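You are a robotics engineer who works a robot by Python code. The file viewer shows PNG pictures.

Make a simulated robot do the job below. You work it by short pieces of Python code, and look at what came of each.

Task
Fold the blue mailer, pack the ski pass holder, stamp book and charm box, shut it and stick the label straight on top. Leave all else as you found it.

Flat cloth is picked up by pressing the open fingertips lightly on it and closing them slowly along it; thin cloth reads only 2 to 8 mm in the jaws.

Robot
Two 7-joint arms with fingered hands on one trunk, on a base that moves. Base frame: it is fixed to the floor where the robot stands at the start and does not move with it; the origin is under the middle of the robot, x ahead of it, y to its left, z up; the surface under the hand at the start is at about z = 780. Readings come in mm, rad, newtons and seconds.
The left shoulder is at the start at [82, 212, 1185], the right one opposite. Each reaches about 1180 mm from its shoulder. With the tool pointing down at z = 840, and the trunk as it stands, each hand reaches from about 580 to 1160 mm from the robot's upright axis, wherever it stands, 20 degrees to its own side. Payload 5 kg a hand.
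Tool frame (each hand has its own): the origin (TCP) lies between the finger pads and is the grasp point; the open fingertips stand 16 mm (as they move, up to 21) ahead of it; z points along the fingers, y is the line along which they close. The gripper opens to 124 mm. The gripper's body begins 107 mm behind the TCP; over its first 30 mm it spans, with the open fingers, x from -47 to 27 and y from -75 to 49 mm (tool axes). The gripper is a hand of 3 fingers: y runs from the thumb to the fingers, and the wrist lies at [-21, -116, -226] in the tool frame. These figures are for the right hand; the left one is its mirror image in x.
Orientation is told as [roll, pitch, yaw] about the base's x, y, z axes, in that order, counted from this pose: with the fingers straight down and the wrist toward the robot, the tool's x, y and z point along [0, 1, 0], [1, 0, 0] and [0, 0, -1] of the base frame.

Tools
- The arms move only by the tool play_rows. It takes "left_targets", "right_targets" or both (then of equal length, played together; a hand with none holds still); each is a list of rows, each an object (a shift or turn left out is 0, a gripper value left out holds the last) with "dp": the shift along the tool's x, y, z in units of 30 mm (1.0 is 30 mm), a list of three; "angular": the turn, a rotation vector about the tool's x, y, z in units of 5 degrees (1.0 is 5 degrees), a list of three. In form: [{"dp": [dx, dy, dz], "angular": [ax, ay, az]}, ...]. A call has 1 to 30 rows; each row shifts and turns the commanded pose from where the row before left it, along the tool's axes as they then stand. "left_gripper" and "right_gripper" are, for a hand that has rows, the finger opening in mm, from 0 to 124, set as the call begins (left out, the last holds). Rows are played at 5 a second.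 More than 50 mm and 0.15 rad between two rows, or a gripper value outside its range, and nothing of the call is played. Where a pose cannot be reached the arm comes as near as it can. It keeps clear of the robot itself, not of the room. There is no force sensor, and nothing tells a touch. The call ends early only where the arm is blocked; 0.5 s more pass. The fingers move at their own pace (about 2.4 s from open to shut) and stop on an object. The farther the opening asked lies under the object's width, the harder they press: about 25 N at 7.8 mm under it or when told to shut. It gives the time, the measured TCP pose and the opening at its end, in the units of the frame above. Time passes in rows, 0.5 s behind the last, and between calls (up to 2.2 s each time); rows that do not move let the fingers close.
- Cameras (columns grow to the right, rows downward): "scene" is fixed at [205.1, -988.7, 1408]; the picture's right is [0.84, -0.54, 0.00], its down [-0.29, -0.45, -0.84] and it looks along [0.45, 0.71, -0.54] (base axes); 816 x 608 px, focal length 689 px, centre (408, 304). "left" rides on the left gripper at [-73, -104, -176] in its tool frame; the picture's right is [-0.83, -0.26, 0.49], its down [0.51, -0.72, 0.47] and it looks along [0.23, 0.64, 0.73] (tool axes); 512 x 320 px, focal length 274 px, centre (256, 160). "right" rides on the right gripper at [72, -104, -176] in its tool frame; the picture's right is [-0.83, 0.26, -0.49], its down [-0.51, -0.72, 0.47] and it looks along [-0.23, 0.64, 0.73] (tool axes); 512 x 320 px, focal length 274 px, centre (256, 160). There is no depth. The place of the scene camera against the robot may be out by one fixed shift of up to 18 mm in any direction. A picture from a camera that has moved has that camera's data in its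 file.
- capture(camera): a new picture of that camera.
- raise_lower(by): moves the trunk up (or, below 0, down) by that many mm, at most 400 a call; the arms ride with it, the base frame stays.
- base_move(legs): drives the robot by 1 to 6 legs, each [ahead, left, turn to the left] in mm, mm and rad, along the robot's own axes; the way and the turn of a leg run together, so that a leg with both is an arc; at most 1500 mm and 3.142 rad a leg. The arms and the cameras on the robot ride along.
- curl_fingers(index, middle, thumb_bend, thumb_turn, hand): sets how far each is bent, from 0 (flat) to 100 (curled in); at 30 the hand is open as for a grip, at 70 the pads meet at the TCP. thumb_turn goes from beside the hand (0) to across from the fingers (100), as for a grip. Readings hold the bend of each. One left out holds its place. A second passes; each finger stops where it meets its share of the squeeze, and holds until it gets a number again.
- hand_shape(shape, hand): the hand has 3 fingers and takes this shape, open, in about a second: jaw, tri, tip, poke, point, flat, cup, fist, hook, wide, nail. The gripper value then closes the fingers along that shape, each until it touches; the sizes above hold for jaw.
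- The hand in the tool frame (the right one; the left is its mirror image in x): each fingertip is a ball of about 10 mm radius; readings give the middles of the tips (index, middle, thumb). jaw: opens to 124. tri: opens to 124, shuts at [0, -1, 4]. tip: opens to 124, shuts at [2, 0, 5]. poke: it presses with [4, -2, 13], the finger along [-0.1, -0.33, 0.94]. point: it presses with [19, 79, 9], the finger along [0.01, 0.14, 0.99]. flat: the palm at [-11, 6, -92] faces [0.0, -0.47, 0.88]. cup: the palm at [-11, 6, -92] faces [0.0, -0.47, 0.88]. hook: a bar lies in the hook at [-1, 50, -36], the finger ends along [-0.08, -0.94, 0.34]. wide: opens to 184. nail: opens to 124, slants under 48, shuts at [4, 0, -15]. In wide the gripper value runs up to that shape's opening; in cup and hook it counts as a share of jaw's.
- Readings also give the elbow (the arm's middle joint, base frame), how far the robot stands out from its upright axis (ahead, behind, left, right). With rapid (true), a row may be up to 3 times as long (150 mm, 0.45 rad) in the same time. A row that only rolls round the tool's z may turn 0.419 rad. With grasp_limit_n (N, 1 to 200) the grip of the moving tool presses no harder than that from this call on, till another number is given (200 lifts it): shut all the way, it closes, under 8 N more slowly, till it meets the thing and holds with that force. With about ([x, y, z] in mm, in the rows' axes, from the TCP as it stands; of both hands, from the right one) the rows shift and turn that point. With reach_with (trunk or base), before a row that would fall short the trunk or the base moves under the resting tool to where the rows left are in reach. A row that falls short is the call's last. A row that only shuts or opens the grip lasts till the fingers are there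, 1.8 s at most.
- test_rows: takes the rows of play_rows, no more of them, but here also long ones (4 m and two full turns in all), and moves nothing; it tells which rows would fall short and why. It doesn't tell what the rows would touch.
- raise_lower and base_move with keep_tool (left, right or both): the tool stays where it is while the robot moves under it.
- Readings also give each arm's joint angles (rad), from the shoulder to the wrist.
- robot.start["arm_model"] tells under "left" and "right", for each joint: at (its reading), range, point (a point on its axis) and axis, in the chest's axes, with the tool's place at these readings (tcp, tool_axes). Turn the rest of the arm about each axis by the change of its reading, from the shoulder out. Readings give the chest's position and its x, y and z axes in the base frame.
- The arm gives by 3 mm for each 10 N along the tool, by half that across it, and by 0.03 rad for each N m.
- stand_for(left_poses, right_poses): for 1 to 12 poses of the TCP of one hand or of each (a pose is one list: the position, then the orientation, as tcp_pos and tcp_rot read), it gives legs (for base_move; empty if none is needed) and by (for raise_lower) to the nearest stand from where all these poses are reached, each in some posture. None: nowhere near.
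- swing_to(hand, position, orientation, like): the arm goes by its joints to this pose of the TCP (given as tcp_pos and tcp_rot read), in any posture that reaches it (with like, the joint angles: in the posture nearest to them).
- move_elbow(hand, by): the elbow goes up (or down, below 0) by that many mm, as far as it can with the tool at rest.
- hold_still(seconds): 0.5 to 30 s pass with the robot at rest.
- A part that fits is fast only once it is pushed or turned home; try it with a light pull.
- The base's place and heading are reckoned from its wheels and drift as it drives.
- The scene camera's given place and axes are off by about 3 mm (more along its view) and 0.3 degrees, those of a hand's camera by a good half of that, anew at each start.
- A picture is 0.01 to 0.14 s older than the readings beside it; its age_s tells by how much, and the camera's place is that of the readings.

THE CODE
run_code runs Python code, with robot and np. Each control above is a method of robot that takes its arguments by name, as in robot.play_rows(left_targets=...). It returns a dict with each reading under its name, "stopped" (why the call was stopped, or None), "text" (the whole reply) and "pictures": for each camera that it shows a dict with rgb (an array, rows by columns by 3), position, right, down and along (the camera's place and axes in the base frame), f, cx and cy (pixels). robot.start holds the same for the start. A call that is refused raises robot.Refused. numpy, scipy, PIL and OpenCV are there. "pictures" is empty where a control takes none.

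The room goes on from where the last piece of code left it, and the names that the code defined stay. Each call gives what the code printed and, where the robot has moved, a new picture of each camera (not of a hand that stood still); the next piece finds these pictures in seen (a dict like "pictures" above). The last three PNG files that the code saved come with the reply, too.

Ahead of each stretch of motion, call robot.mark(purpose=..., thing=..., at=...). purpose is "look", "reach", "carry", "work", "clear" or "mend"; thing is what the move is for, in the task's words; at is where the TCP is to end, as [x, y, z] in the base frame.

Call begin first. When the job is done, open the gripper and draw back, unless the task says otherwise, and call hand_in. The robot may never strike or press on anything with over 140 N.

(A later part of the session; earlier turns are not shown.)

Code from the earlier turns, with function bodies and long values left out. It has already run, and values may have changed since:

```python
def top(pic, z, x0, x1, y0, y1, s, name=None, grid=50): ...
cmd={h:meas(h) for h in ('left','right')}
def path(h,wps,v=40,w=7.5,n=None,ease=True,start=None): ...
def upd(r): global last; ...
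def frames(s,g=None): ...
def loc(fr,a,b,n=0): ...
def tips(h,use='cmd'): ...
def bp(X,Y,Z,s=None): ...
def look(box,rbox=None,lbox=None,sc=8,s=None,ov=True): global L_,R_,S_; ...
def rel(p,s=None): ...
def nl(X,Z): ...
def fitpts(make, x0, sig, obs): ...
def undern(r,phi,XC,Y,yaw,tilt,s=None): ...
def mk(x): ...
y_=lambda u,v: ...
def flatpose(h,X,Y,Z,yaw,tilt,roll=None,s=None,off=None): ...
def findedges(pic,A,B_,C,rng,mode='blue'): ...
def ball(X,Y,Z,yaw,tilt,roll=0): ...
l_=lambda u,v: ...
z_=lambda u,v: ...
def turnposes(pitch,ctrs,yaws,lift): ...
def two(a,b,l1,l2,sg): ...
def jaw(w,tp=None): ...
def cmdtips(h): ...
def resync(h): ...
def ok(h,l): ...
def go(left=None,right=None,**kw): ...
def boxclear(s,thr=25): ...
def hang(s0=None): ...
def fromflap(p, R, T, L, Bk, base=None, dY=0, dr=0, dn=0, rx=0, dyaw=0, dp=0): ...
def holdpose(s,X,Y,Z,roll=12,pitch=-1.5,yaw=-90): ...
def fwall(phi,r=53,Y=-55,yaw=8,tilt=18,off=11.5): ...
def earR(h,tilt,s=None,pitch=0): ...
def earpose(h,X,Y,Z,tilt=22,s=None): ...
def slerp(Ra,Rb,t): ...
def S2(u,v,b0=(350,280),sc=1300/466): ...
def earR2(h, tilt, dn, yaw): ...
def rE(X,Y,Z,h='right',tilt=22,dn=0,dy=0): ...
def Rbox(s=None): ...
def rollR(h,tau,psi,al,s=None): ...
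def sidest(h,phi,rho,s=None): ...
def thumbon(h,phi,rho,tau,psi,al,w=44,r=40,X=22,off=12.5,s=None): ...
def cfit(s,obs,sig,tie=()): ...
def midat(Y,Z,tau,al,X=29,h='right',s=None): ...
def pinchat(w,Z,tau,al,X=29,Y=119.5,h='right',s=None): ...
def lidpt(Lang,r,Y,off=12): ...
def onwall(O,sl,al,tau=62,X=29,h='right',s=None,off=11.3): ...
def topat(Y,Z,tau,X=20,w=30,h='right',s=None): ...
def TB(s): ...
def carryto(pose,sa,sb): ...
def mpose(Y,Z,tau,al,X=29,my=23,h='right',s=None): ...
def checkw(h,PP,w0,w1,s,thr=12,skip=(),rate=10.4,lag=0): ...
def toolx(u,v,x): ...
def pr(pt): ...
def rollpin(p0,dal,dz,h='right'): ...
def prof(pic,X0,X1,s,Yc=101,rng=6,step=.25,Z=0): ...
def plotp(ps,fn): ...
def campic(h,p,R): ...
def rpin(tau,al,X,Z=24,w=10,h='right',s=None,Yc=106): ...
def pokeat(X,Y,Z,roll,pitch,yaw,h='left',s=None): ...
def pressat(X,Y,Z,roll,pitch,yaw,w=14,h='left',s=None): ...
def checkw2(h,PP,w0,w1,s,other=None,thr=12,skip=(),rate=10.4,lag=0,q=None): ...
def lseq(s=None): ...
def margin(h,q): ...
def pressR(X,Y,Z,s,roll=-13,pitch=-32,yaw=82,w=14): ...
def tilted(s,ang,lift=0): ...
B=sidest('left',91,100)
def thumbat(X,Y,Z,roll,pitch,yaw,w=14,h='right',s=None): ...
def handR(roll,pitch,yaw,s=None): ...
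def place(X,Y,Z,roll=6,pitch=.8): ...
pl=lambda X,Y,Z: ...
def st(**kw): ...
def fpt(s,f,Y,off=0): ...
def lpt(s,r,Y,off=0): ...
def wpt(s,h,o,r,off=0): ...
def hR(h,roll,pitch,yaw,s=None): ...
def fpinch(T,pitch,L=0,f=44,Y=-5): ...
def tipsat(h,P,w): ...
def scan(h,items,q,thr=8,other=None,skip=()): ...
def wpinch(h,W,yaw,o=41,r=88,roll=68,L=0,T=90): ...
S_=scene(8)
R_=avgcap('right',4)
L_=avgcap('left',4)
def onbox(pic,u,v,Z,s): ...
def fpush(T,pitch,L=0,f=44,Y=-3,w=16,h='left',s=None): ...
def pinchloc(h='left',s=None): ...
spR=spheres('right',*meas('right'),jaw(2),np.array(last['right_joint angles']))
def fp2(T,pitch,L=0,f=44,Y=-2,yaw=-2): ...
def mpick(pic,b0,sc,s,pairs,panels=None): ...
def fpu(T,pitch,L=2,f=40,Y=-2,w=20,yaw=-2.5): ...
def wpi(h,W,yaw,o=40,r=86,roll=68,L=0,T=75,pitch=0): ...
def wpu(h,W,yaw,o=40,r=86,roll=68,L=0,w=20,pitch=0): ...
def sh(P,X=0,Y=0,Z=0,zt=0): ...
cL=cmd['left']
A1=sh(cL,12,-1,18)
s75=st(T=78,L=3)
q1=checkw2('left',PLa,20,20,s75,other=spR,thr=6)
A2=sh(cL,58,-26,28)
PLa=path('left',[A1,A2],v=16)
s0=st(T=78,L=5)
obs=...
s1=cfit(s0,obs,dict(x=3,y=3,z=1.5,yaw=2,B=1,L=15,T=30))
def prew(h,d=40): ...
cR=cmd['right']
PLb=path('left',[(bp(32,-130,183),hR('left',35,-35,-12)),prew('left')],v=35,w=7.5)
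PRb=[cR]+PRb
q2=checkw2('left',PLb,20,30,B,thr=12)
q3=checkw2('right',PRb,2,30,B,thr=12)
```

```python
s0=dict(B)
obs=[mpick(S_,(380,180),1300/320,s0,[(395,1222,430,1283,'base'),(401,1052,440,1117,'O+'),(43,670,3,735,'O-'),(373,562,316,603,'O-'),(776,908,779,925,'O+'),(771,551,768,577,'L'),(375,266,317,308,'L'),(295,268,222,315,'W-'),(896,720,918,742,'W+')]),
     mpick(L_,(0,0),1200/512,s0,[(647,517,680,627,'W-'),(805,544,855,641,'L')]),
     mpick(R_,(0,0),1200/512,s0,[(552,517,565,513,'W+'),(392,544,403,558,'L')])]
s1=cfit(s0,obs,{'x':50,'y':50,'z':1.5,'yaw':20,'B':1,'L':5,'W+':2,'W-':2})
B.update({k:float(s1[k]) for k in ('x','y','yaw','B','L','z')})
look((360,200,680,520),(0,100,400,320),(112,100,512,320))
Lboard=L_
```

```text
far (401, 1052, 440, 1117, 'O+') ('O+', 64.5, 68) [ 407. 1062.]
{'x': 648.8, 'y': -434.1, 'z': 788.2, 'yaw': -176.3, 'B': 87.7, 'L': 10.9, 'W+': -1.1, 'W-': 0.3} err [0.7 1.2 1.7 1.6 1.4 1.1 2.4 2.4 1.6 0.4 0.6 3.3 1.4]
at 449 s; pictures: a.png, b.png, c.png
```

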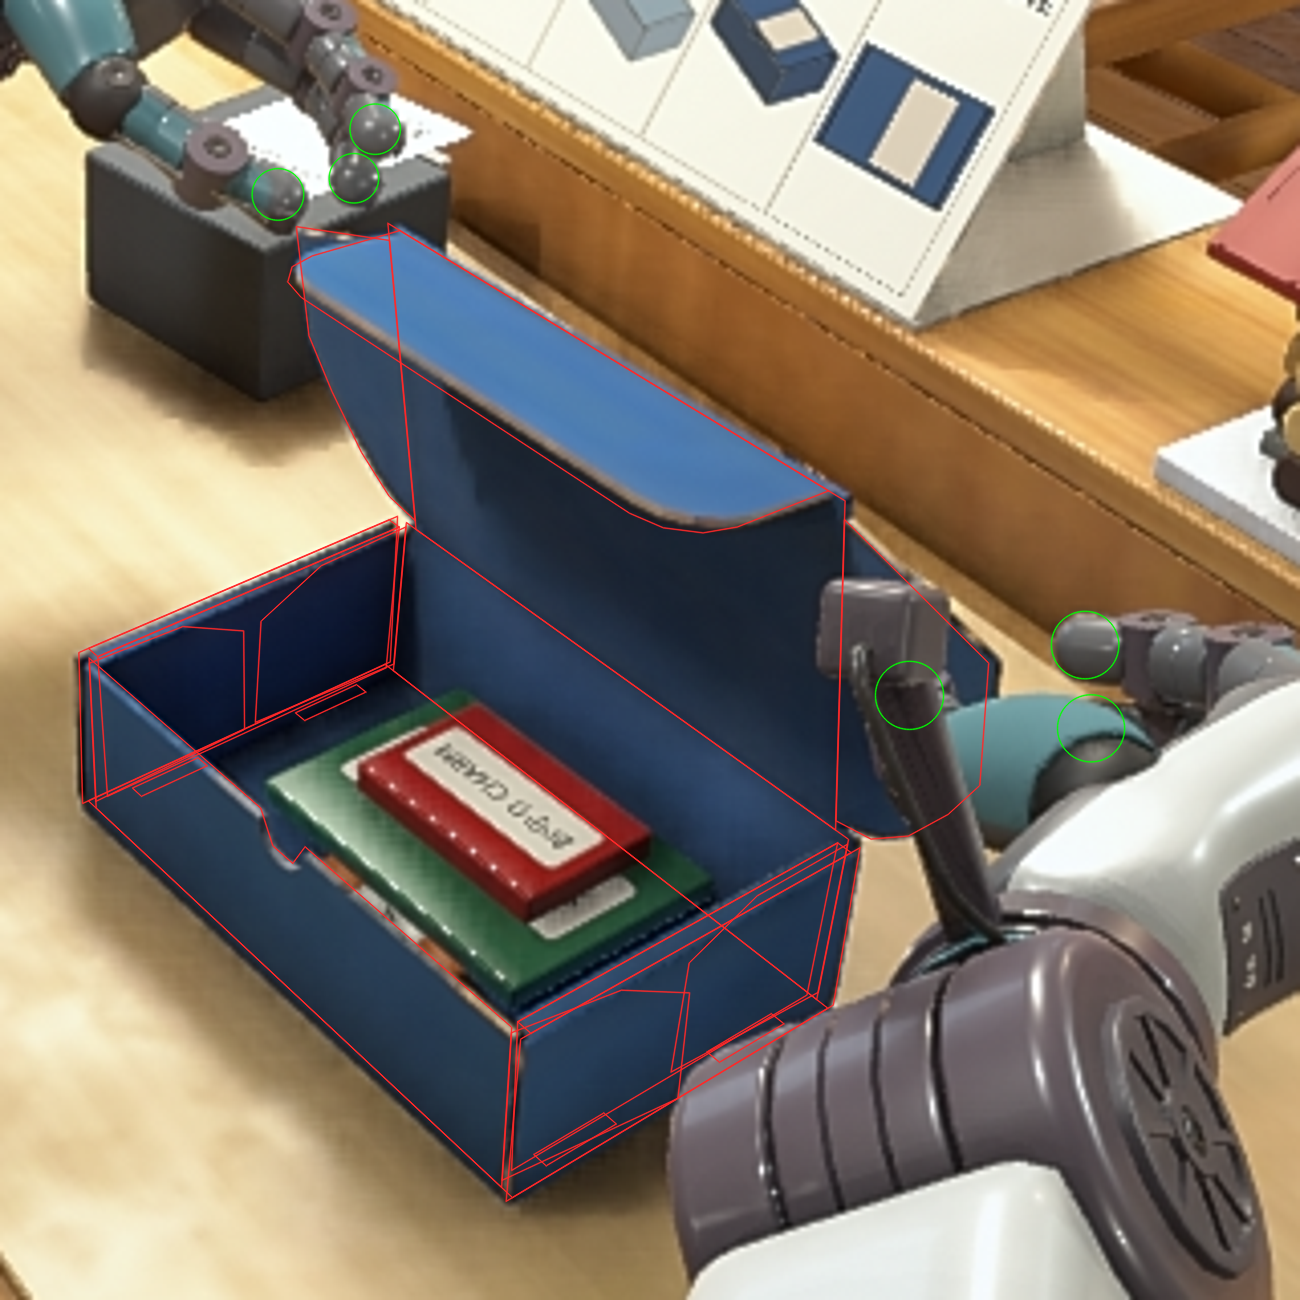

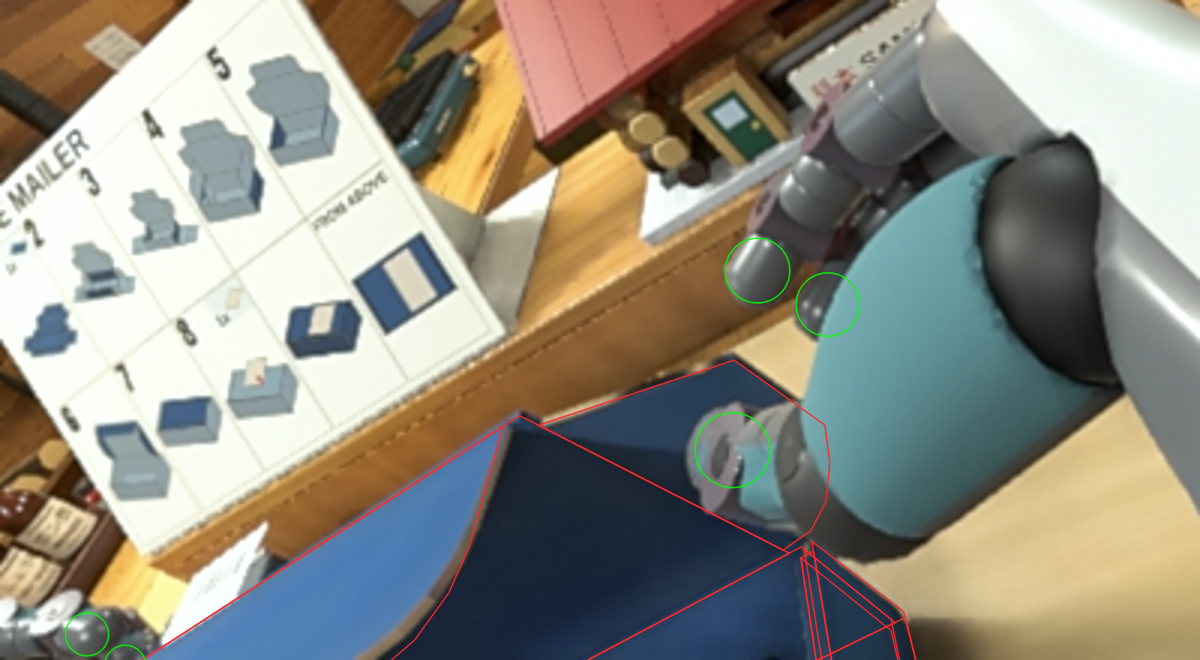

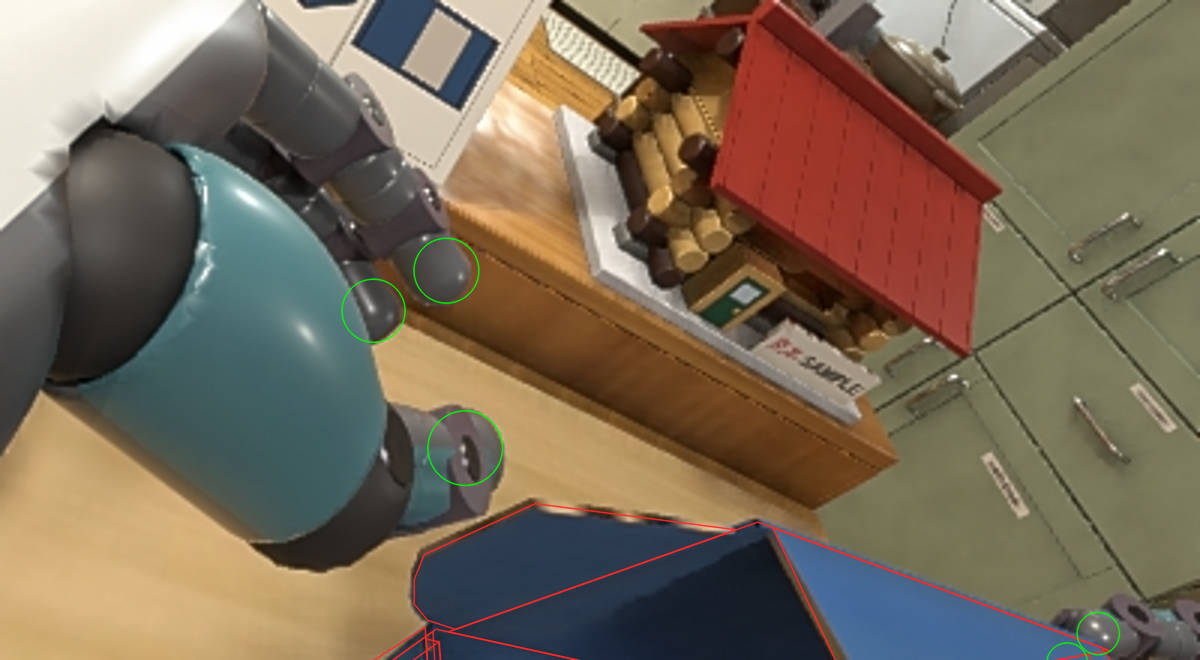

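```python
sc=1300/320
for nm,u,v,Z in [('book FL',267,778,19),('book BL',460,688,19),('book BR',713,882,19),('book FR',513,988,19),('charm FL',358,763,31),('charm BL',473,701,31),('charm BR',650,830,31),('charm FR',530,900,31),('pass',330,855,7),('pass',460,968,7)]:
    print(nm,np.round(onbox(S_,360+u/sc,200+v/sc,Z,B),0))
top(S_,B['z']+19,560,740,-570,-300,4,'a.png')
```

```text
book FL [ 23. -65.  19.]
book BL [-62. -64.  19.]
book BR [-61.  60.  19.]
book FR [22. 59. 19.]
charm FL [  3. -42.  31.]
charm BL [-50. -45.  31.]
charm BR [-52.  39.  31.]
charm FR [ 1. 42. 31.]
pass [ 21. -33.   7.]
pass [21. 33.  7.]
at 449 s; pictures: a.png
```

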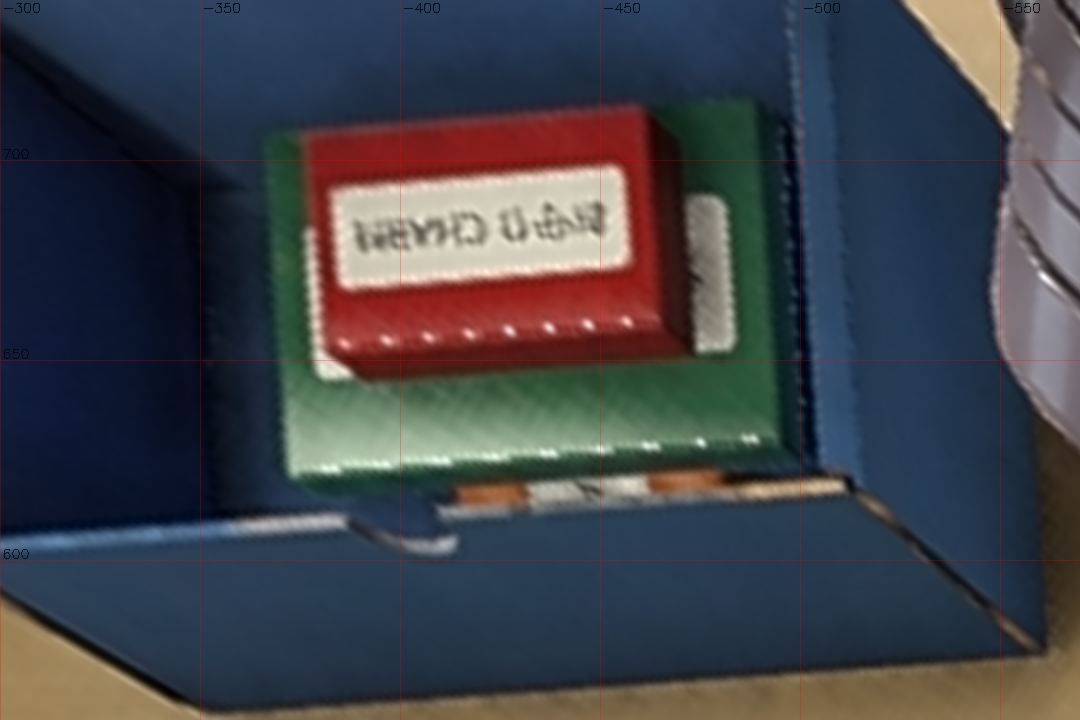

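```python
B['T']=75.;L0=B['L']
PW={h:wpi(h,0,-20,o=38,r=88,L=L0) for h in ('left','right')}
for h in PW: print(h,[rel(t) for t in tips(h,'meas')],[rel(t) for t in tipsat(h,PW[h],30)])
PP={h:path(h,[sh(PW[h],zt=-30),PW[h]],v=14,w=3,n=7) for h in PW}
for h in PW: checkw2(h,PP[h],30,30,B,thr=9)
robot.mark(purpose='reach',thing='the two lid wings of the blue mailer',at=[float(x) for x in PW['right'][0]])
r=go(left=PP['left'],right=PP['right'])
look((360,200,680,520),(100,100,400,320),(112,100,412,320))
```

```text
left [array([-109.5, -179.1,  176.3]), array([-108. , -188.1,  153.3]), array([ -61. , -172.6,  167.8])] [array([ -80.5, -141.9,  159.2]), array([ -77.3, -150.6,  136.5]), array([ -31.4, -129. ,  151.9])]
right [array([-72. , 166.3, 173.7]), array([-68.5, 175.5, 153.1]), array([-25.1, 148.1, 166.7])] [array([-80.5, 141.9, 159.2]), array([-77.3, 150.6, 136.5]), array([-31.4, 129. , 151.9])]
4 [ 684.9 -275.9  948.2] 30 0.0 {('middle', 'W-'): 8.6} 
5 [ 690.6 -286.2  943.3] 30 0.0 {('middle', 'W-'): 6.5} 
6 [ 693.9 -290.4  941.2] 30 0.0 {('middle', 'W-'): 7.8} 
5 [ 711.  -574.9  942.7] 30 0.0 {('middle', 'W+'): 7.9} 
6 [ 712.2 -570.8  941.2] 30 0.0 {('middle', 'W+'): 7.8} 
left tcp [ 694.9 -290.2  941.9] rpy [-68.1   0.4  23.7] | off cmd [1.  0.2 0.7] [-0.2  0.3 -0. ] | open 30.2 wide [61.0, 61.0, 60.0, 100.0]
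   tips [[-9.8, 23.1, 5.0], [14.9, 23.7, 5.1], [-0.1, -25.6, 3.6]] -> [[719.4, -288.5, 949.0], [716.2, -279.9, 926.0], [672.8, -303.6, 940.8]] q [1.36, 0.88, -0.988, 1.899, 0.394, -0.559, 2.115] elbow [187.8, 174.5, 975.3]
right tcp [ 713.4 -569.4  939.7] rpy [ 68.2   0.  -16.2] | off cmd [ 1.2  1.4 -1.5] [ 0.2 -0.1  0.1] | open 30.9 wide [61.0, 61.0, 60.0, 100.0]
   tips [[8.1, 24.2, 5.1], [-14.7, 25.2, 3.7], [-0.2, -25.9, 3.7]] -> [[738.8, -568.7, 945.3], [737.0, -578.4, 924.7], [689.5, -558.9, 938.1]] q [1.702, 1.045, -1.414, 1.735, 0.817, -0.161, 1.874] elbow [184.8, -993.1, 1080.0]
at 451 s; pictures: scene, right, left, a.png, b.png, c.png
```

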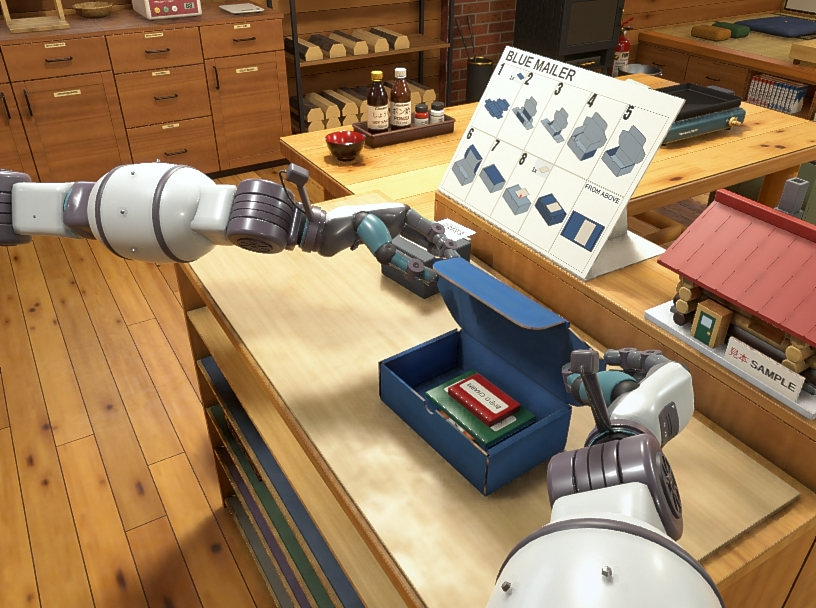

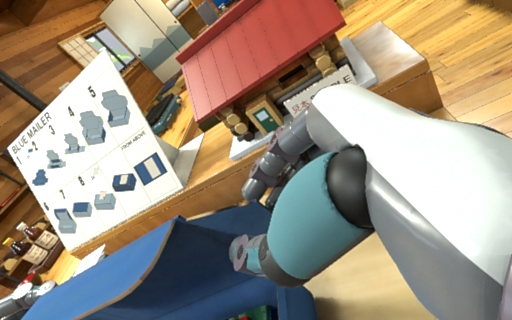

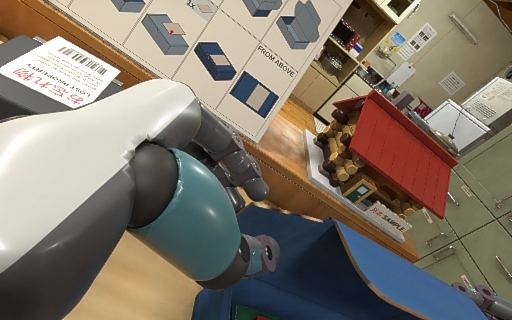

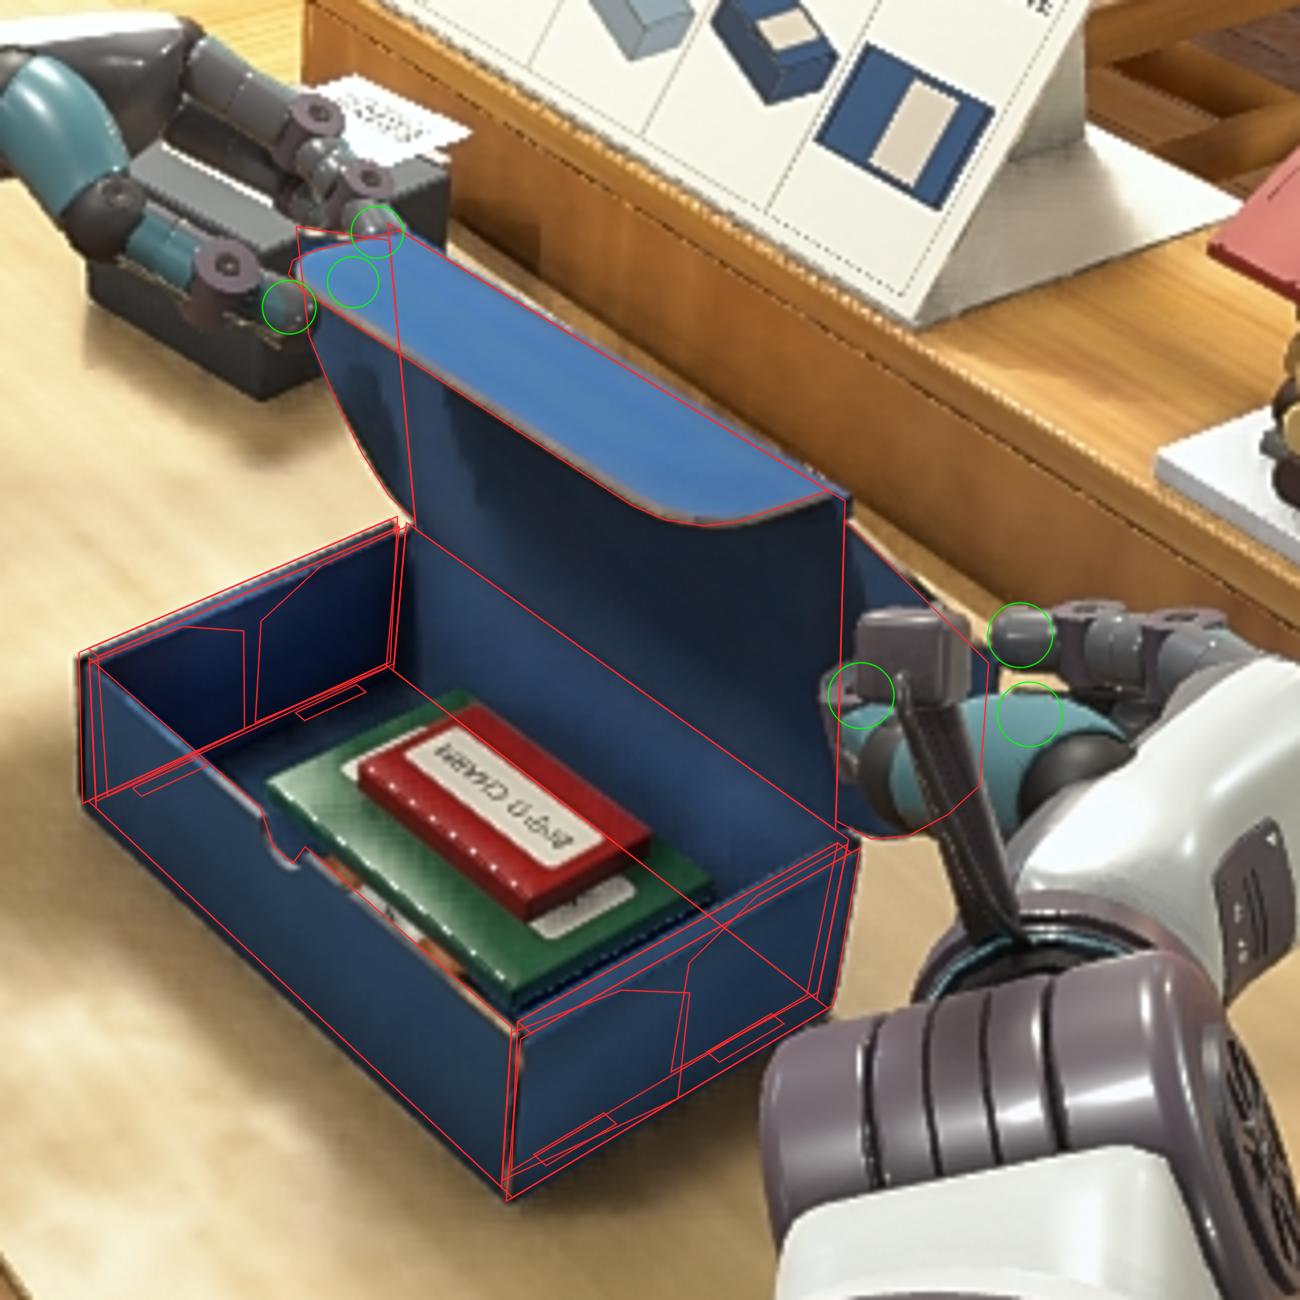

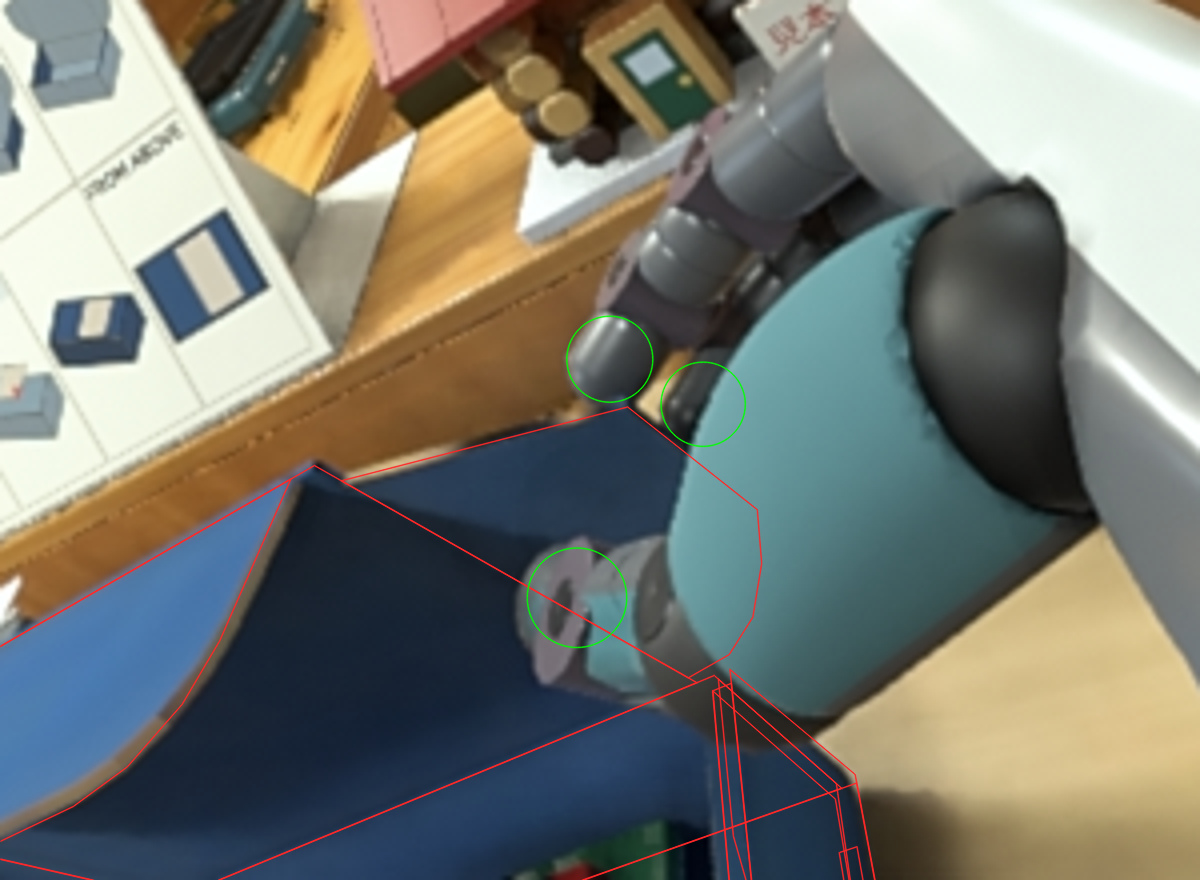

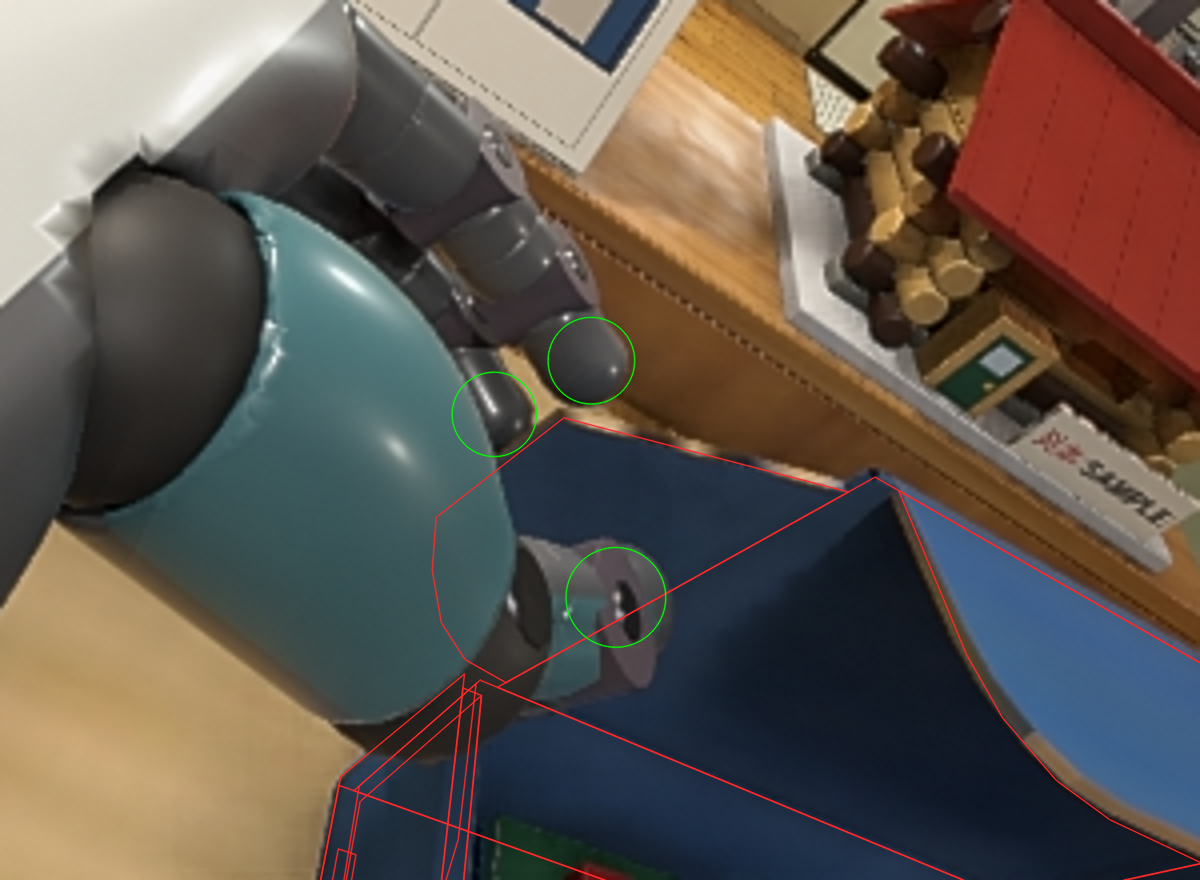

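```python
Lp3=L_;Sp3=S_
def wloc(h,s=None):
    tp=tips(h,'meas');pc=((tp[0]+tp[1])/2+tp[2])/2
    F=frames(dict(s or B,**{'W+':0,'W-':0}))['W+' if h=='right' else 'W-'];d=pc-F[0];a_,n_=d@F[1],d@F[3]+.7
    return round(float(np.hypot(a_,n_)),1),round(float(np.degrees(np.arctan2(n_,a_))),1),round(float(loc and abs(d@F[2])),1)
r=go(left=[cmd['left']]*4,right=[cmd['right']]*4,lg=0,rg=0)
print(wloc('left'),wloc('right'))
look((360,200,680,520),(100,100,400,320),(112,100,412,320))
```

```text
left tcp [ 694.8 -291.8  941.6] rpy [-68.1   0.3  23.5] | off cmd [ 0.9 -1.4  0.4] [-0.3  0.3 -0.2] | open 2.6 wide [71.0, 69.0, 70.0, 100.0]
   tips [[-8.1, 5.6, 4.1], [15.8, 12.2, 3.5], [0.2, -10.4, 2.1]] -> [[702.7, -295.8, 947.6], [704.8, -284.5, 925.6], [686.0, -297.7, 940.7]] q [1.36, 0.88, -0.988, 1.899, 0.394, -0.557, 2.114] elbow [186.9, 173.4, 975.3]
right tcp [ 713.9 -568.   938.7] rpy [ 68.3   0.  -16.1] | off cmd [ 1.7  2.8 -2.5] [ 0.3 -0.1  0.2] | open 4.5 wide [71.0, 70.0, 69.0, 100.0]
   tips [[7.2, 6.6, 3.8], [-15.7, 12.1, 4.4], [-0.2, -9.8, 2.1]] -> [[722.0, -563.9, 944.0], [725.0, -573.0, 922.5], [705.0, -563.5, 937.7]] q [1.702, 1.044, -1.414, 1.735, 0.815, -0.159, 1.874] elbow [184.8, -993.1, 1080.0]
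(37.9, 1.0, 87.0) (36.8, -0.7, 83.7)
at 454 s; pictures: scene, right, left, a.png, b.png, c.png
```

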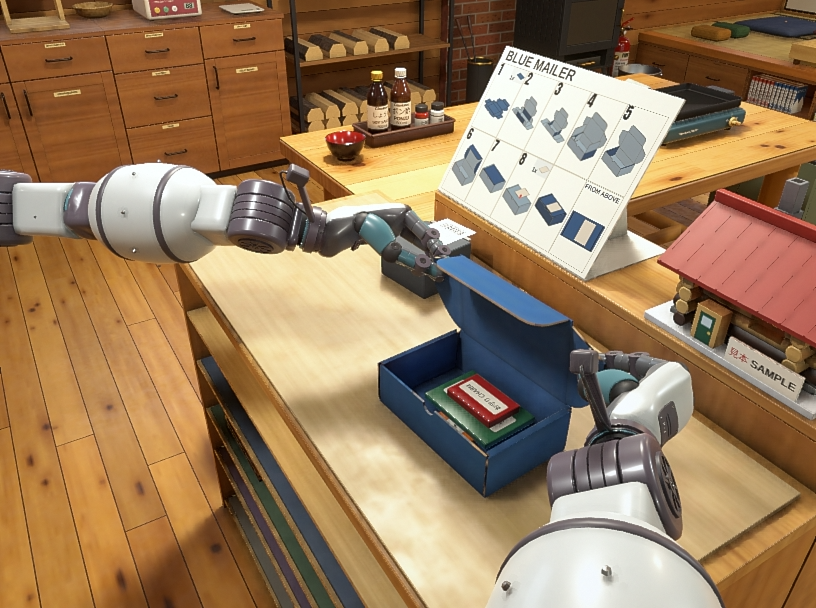

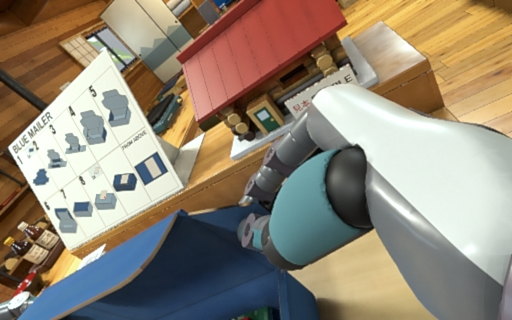

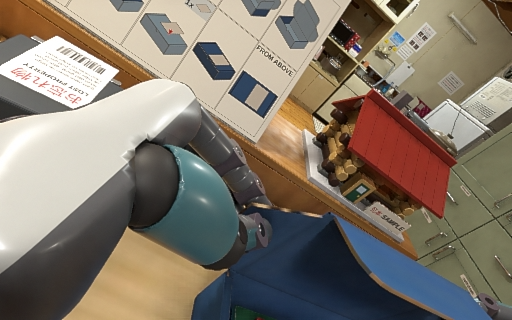

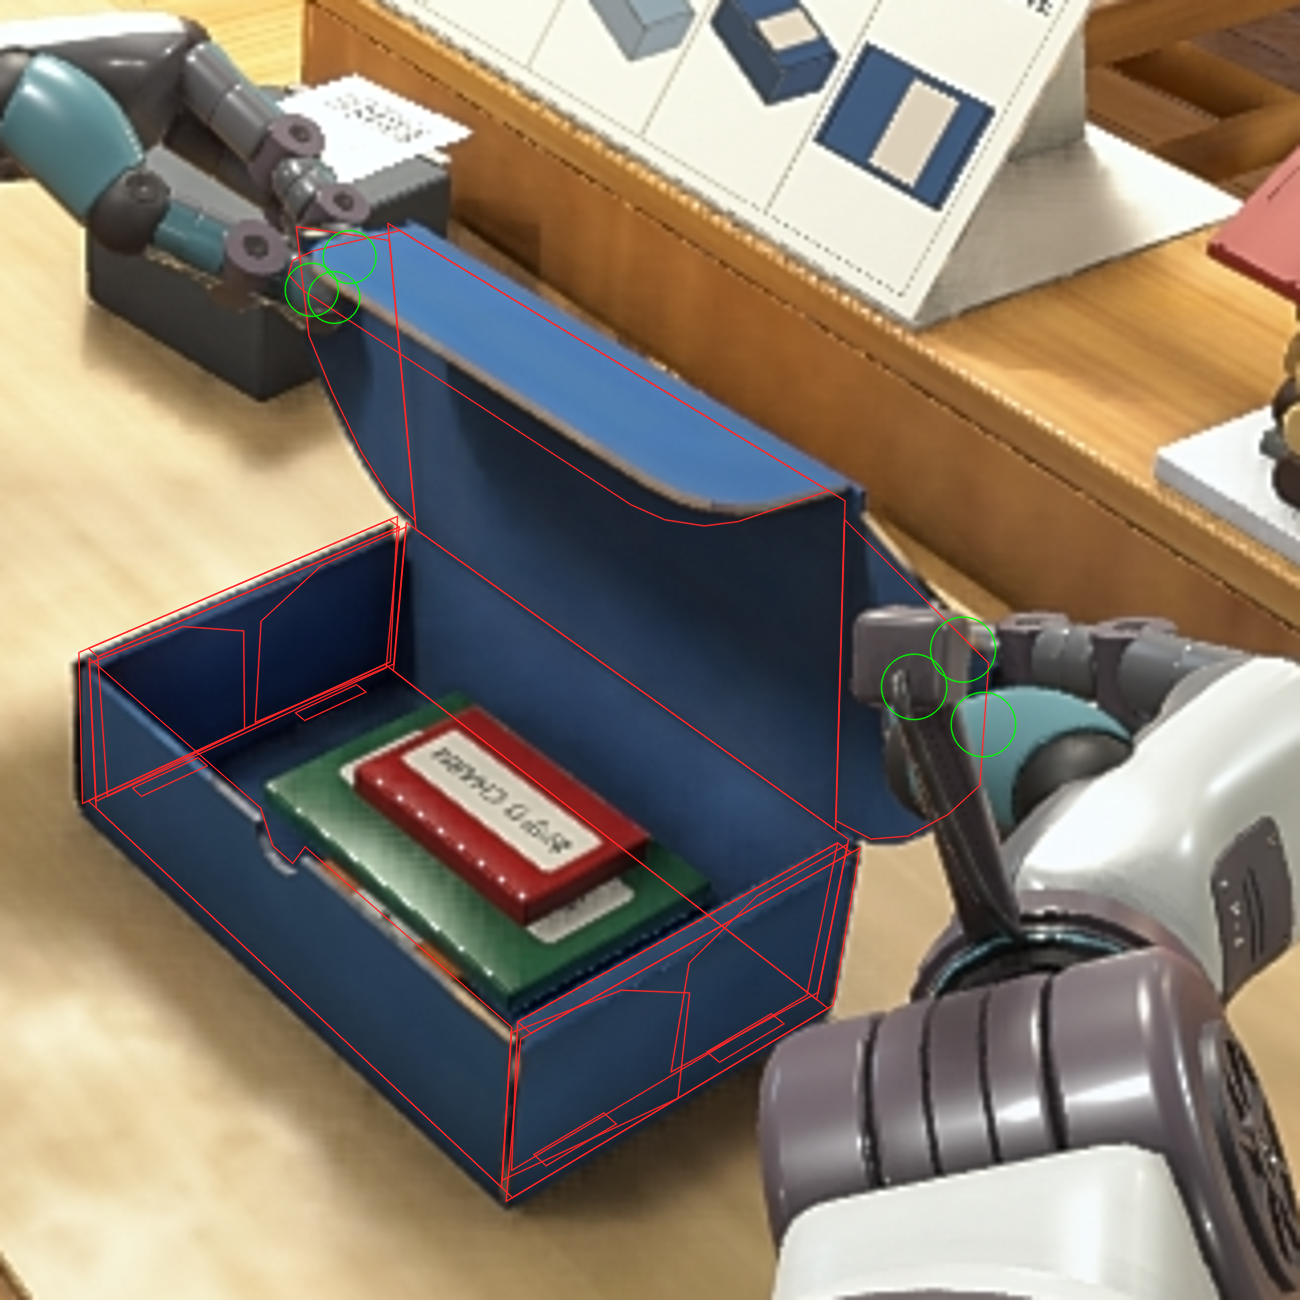

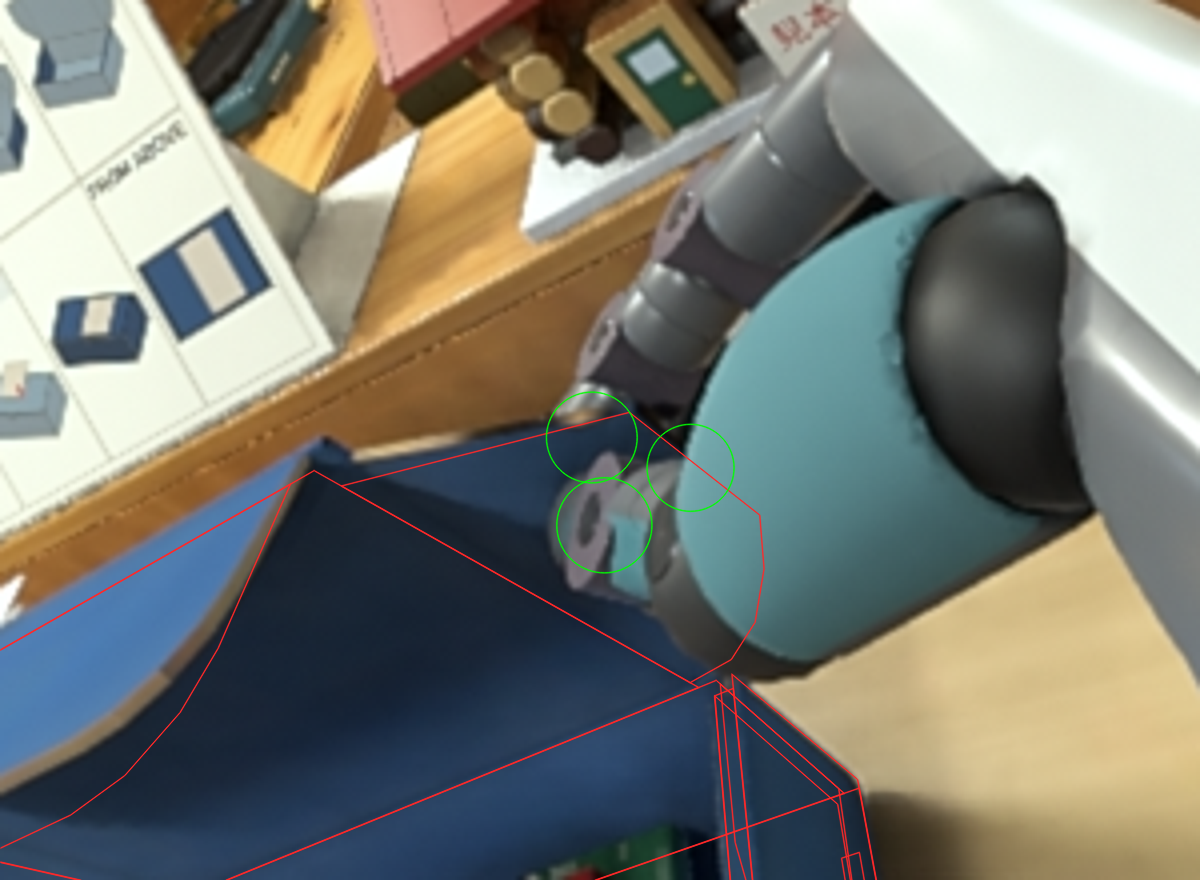

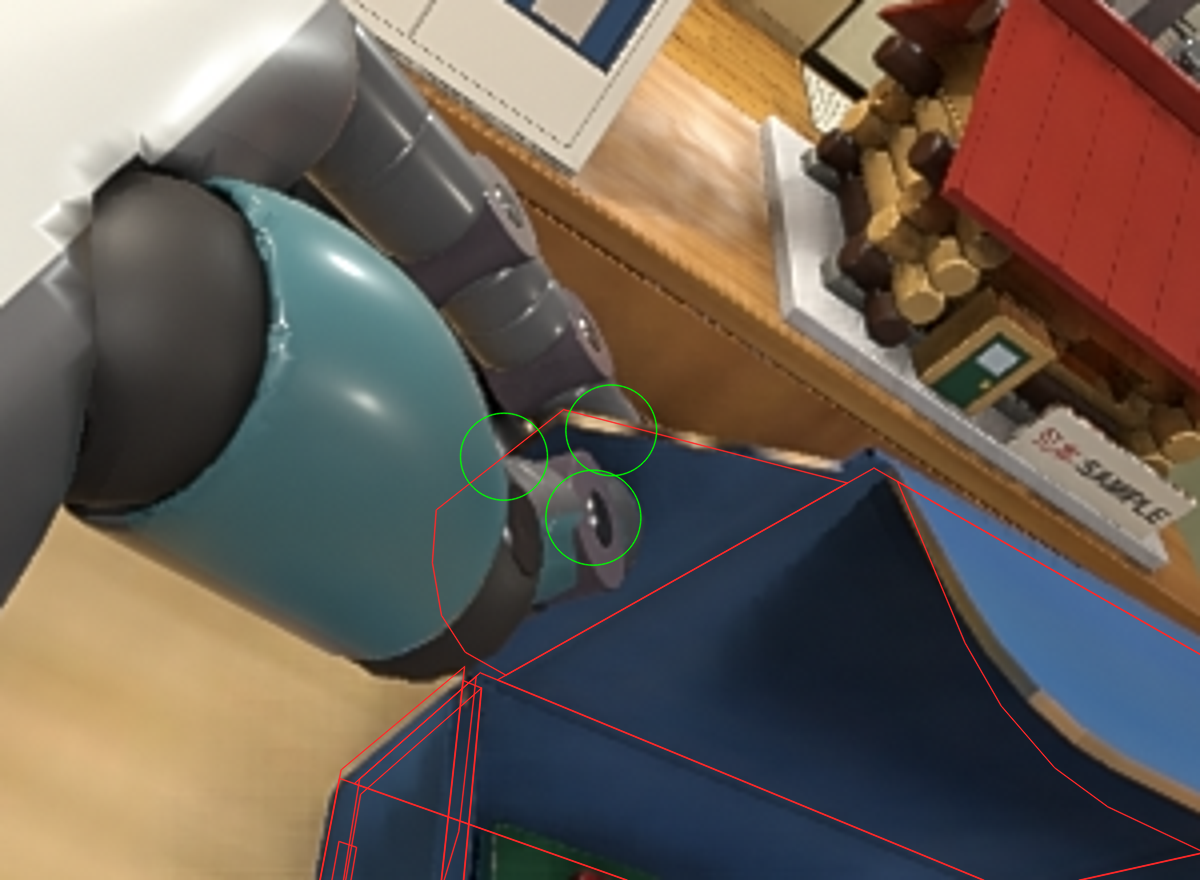

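```python
B['L']=8.;B['x']-=1
def wfold(lst,v=6,w=4,n=None):
    return {h:path(h,[wpi(h,W,y,o=o,r=87,L=B['L']) for W,y,o in lst],v=v,w=w,n=n) for h in ('left','right')}
PP=wfold([(15,-30,36.5),(30,-41,36),(50,-52,36)],n=9)
robot.mark(purpose='work',thing='fold the two lid wings of the blue mailer',at=[float(x) for x in PP['right'][-1][0]])
r=go(left=PP['left'],right=PP['right'])
print(wloc('left'),wloc('right'))
look((360,200,680,520),(100,100,400,320),(112,100,412,320),s=st(W=50))
```

```text
left tcp [ 668.  -304.9  938.4] rpy [-68.5   0.5  56. ] | off cmd [-1.1  2.6  0.4] [-0.6 -0.1  0.3] | open 2.6 wide [71.0, 69.0, 70.0, 100.0]
   tips [[-11.5, 7.2, 4.2], [15.8, 12.2, 3.5], [-0.6, -7.9, 2.6]] -> [[678.8, -303.4, 947.5], [672.6, -293.5, 922.3], [665.8, -312.9, 938.1]] q [1.171, 0.611, -0.86, 2.072, -0.202, -1.307, 2.435] elbow [195.5, 76.9, 871.1]
right tcp [ 686.3 -560.7  937.6] rpy [ 68.   -0.2 -48.1] | off cmd [ 1.  -3.8 -0.4] [-0.2 -0.1  0.1] | open 4.1 wide [71.0, 70.0, 69.0, 100.0]
   tips [[6.7, 7.4, 4.1], [-15.4, 10.8, 3.9], [-0.6, -9.0, 2.3]] -> [[695.9, -562.0, 942.3], [691.9, -570.2, 921.9], [681.7, -552.7, 936.2]] q [1.173, 0.848, -0.819, 2.039, 0.0, -0.986, 2.417] elbow [151.7, -942.9, 924.9]
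(40.1, 46.3, 87.2) (40.5, 45.0, 84.7)
at 456 s; pictures: scene, right, left, a.png, b.png, c.png
```

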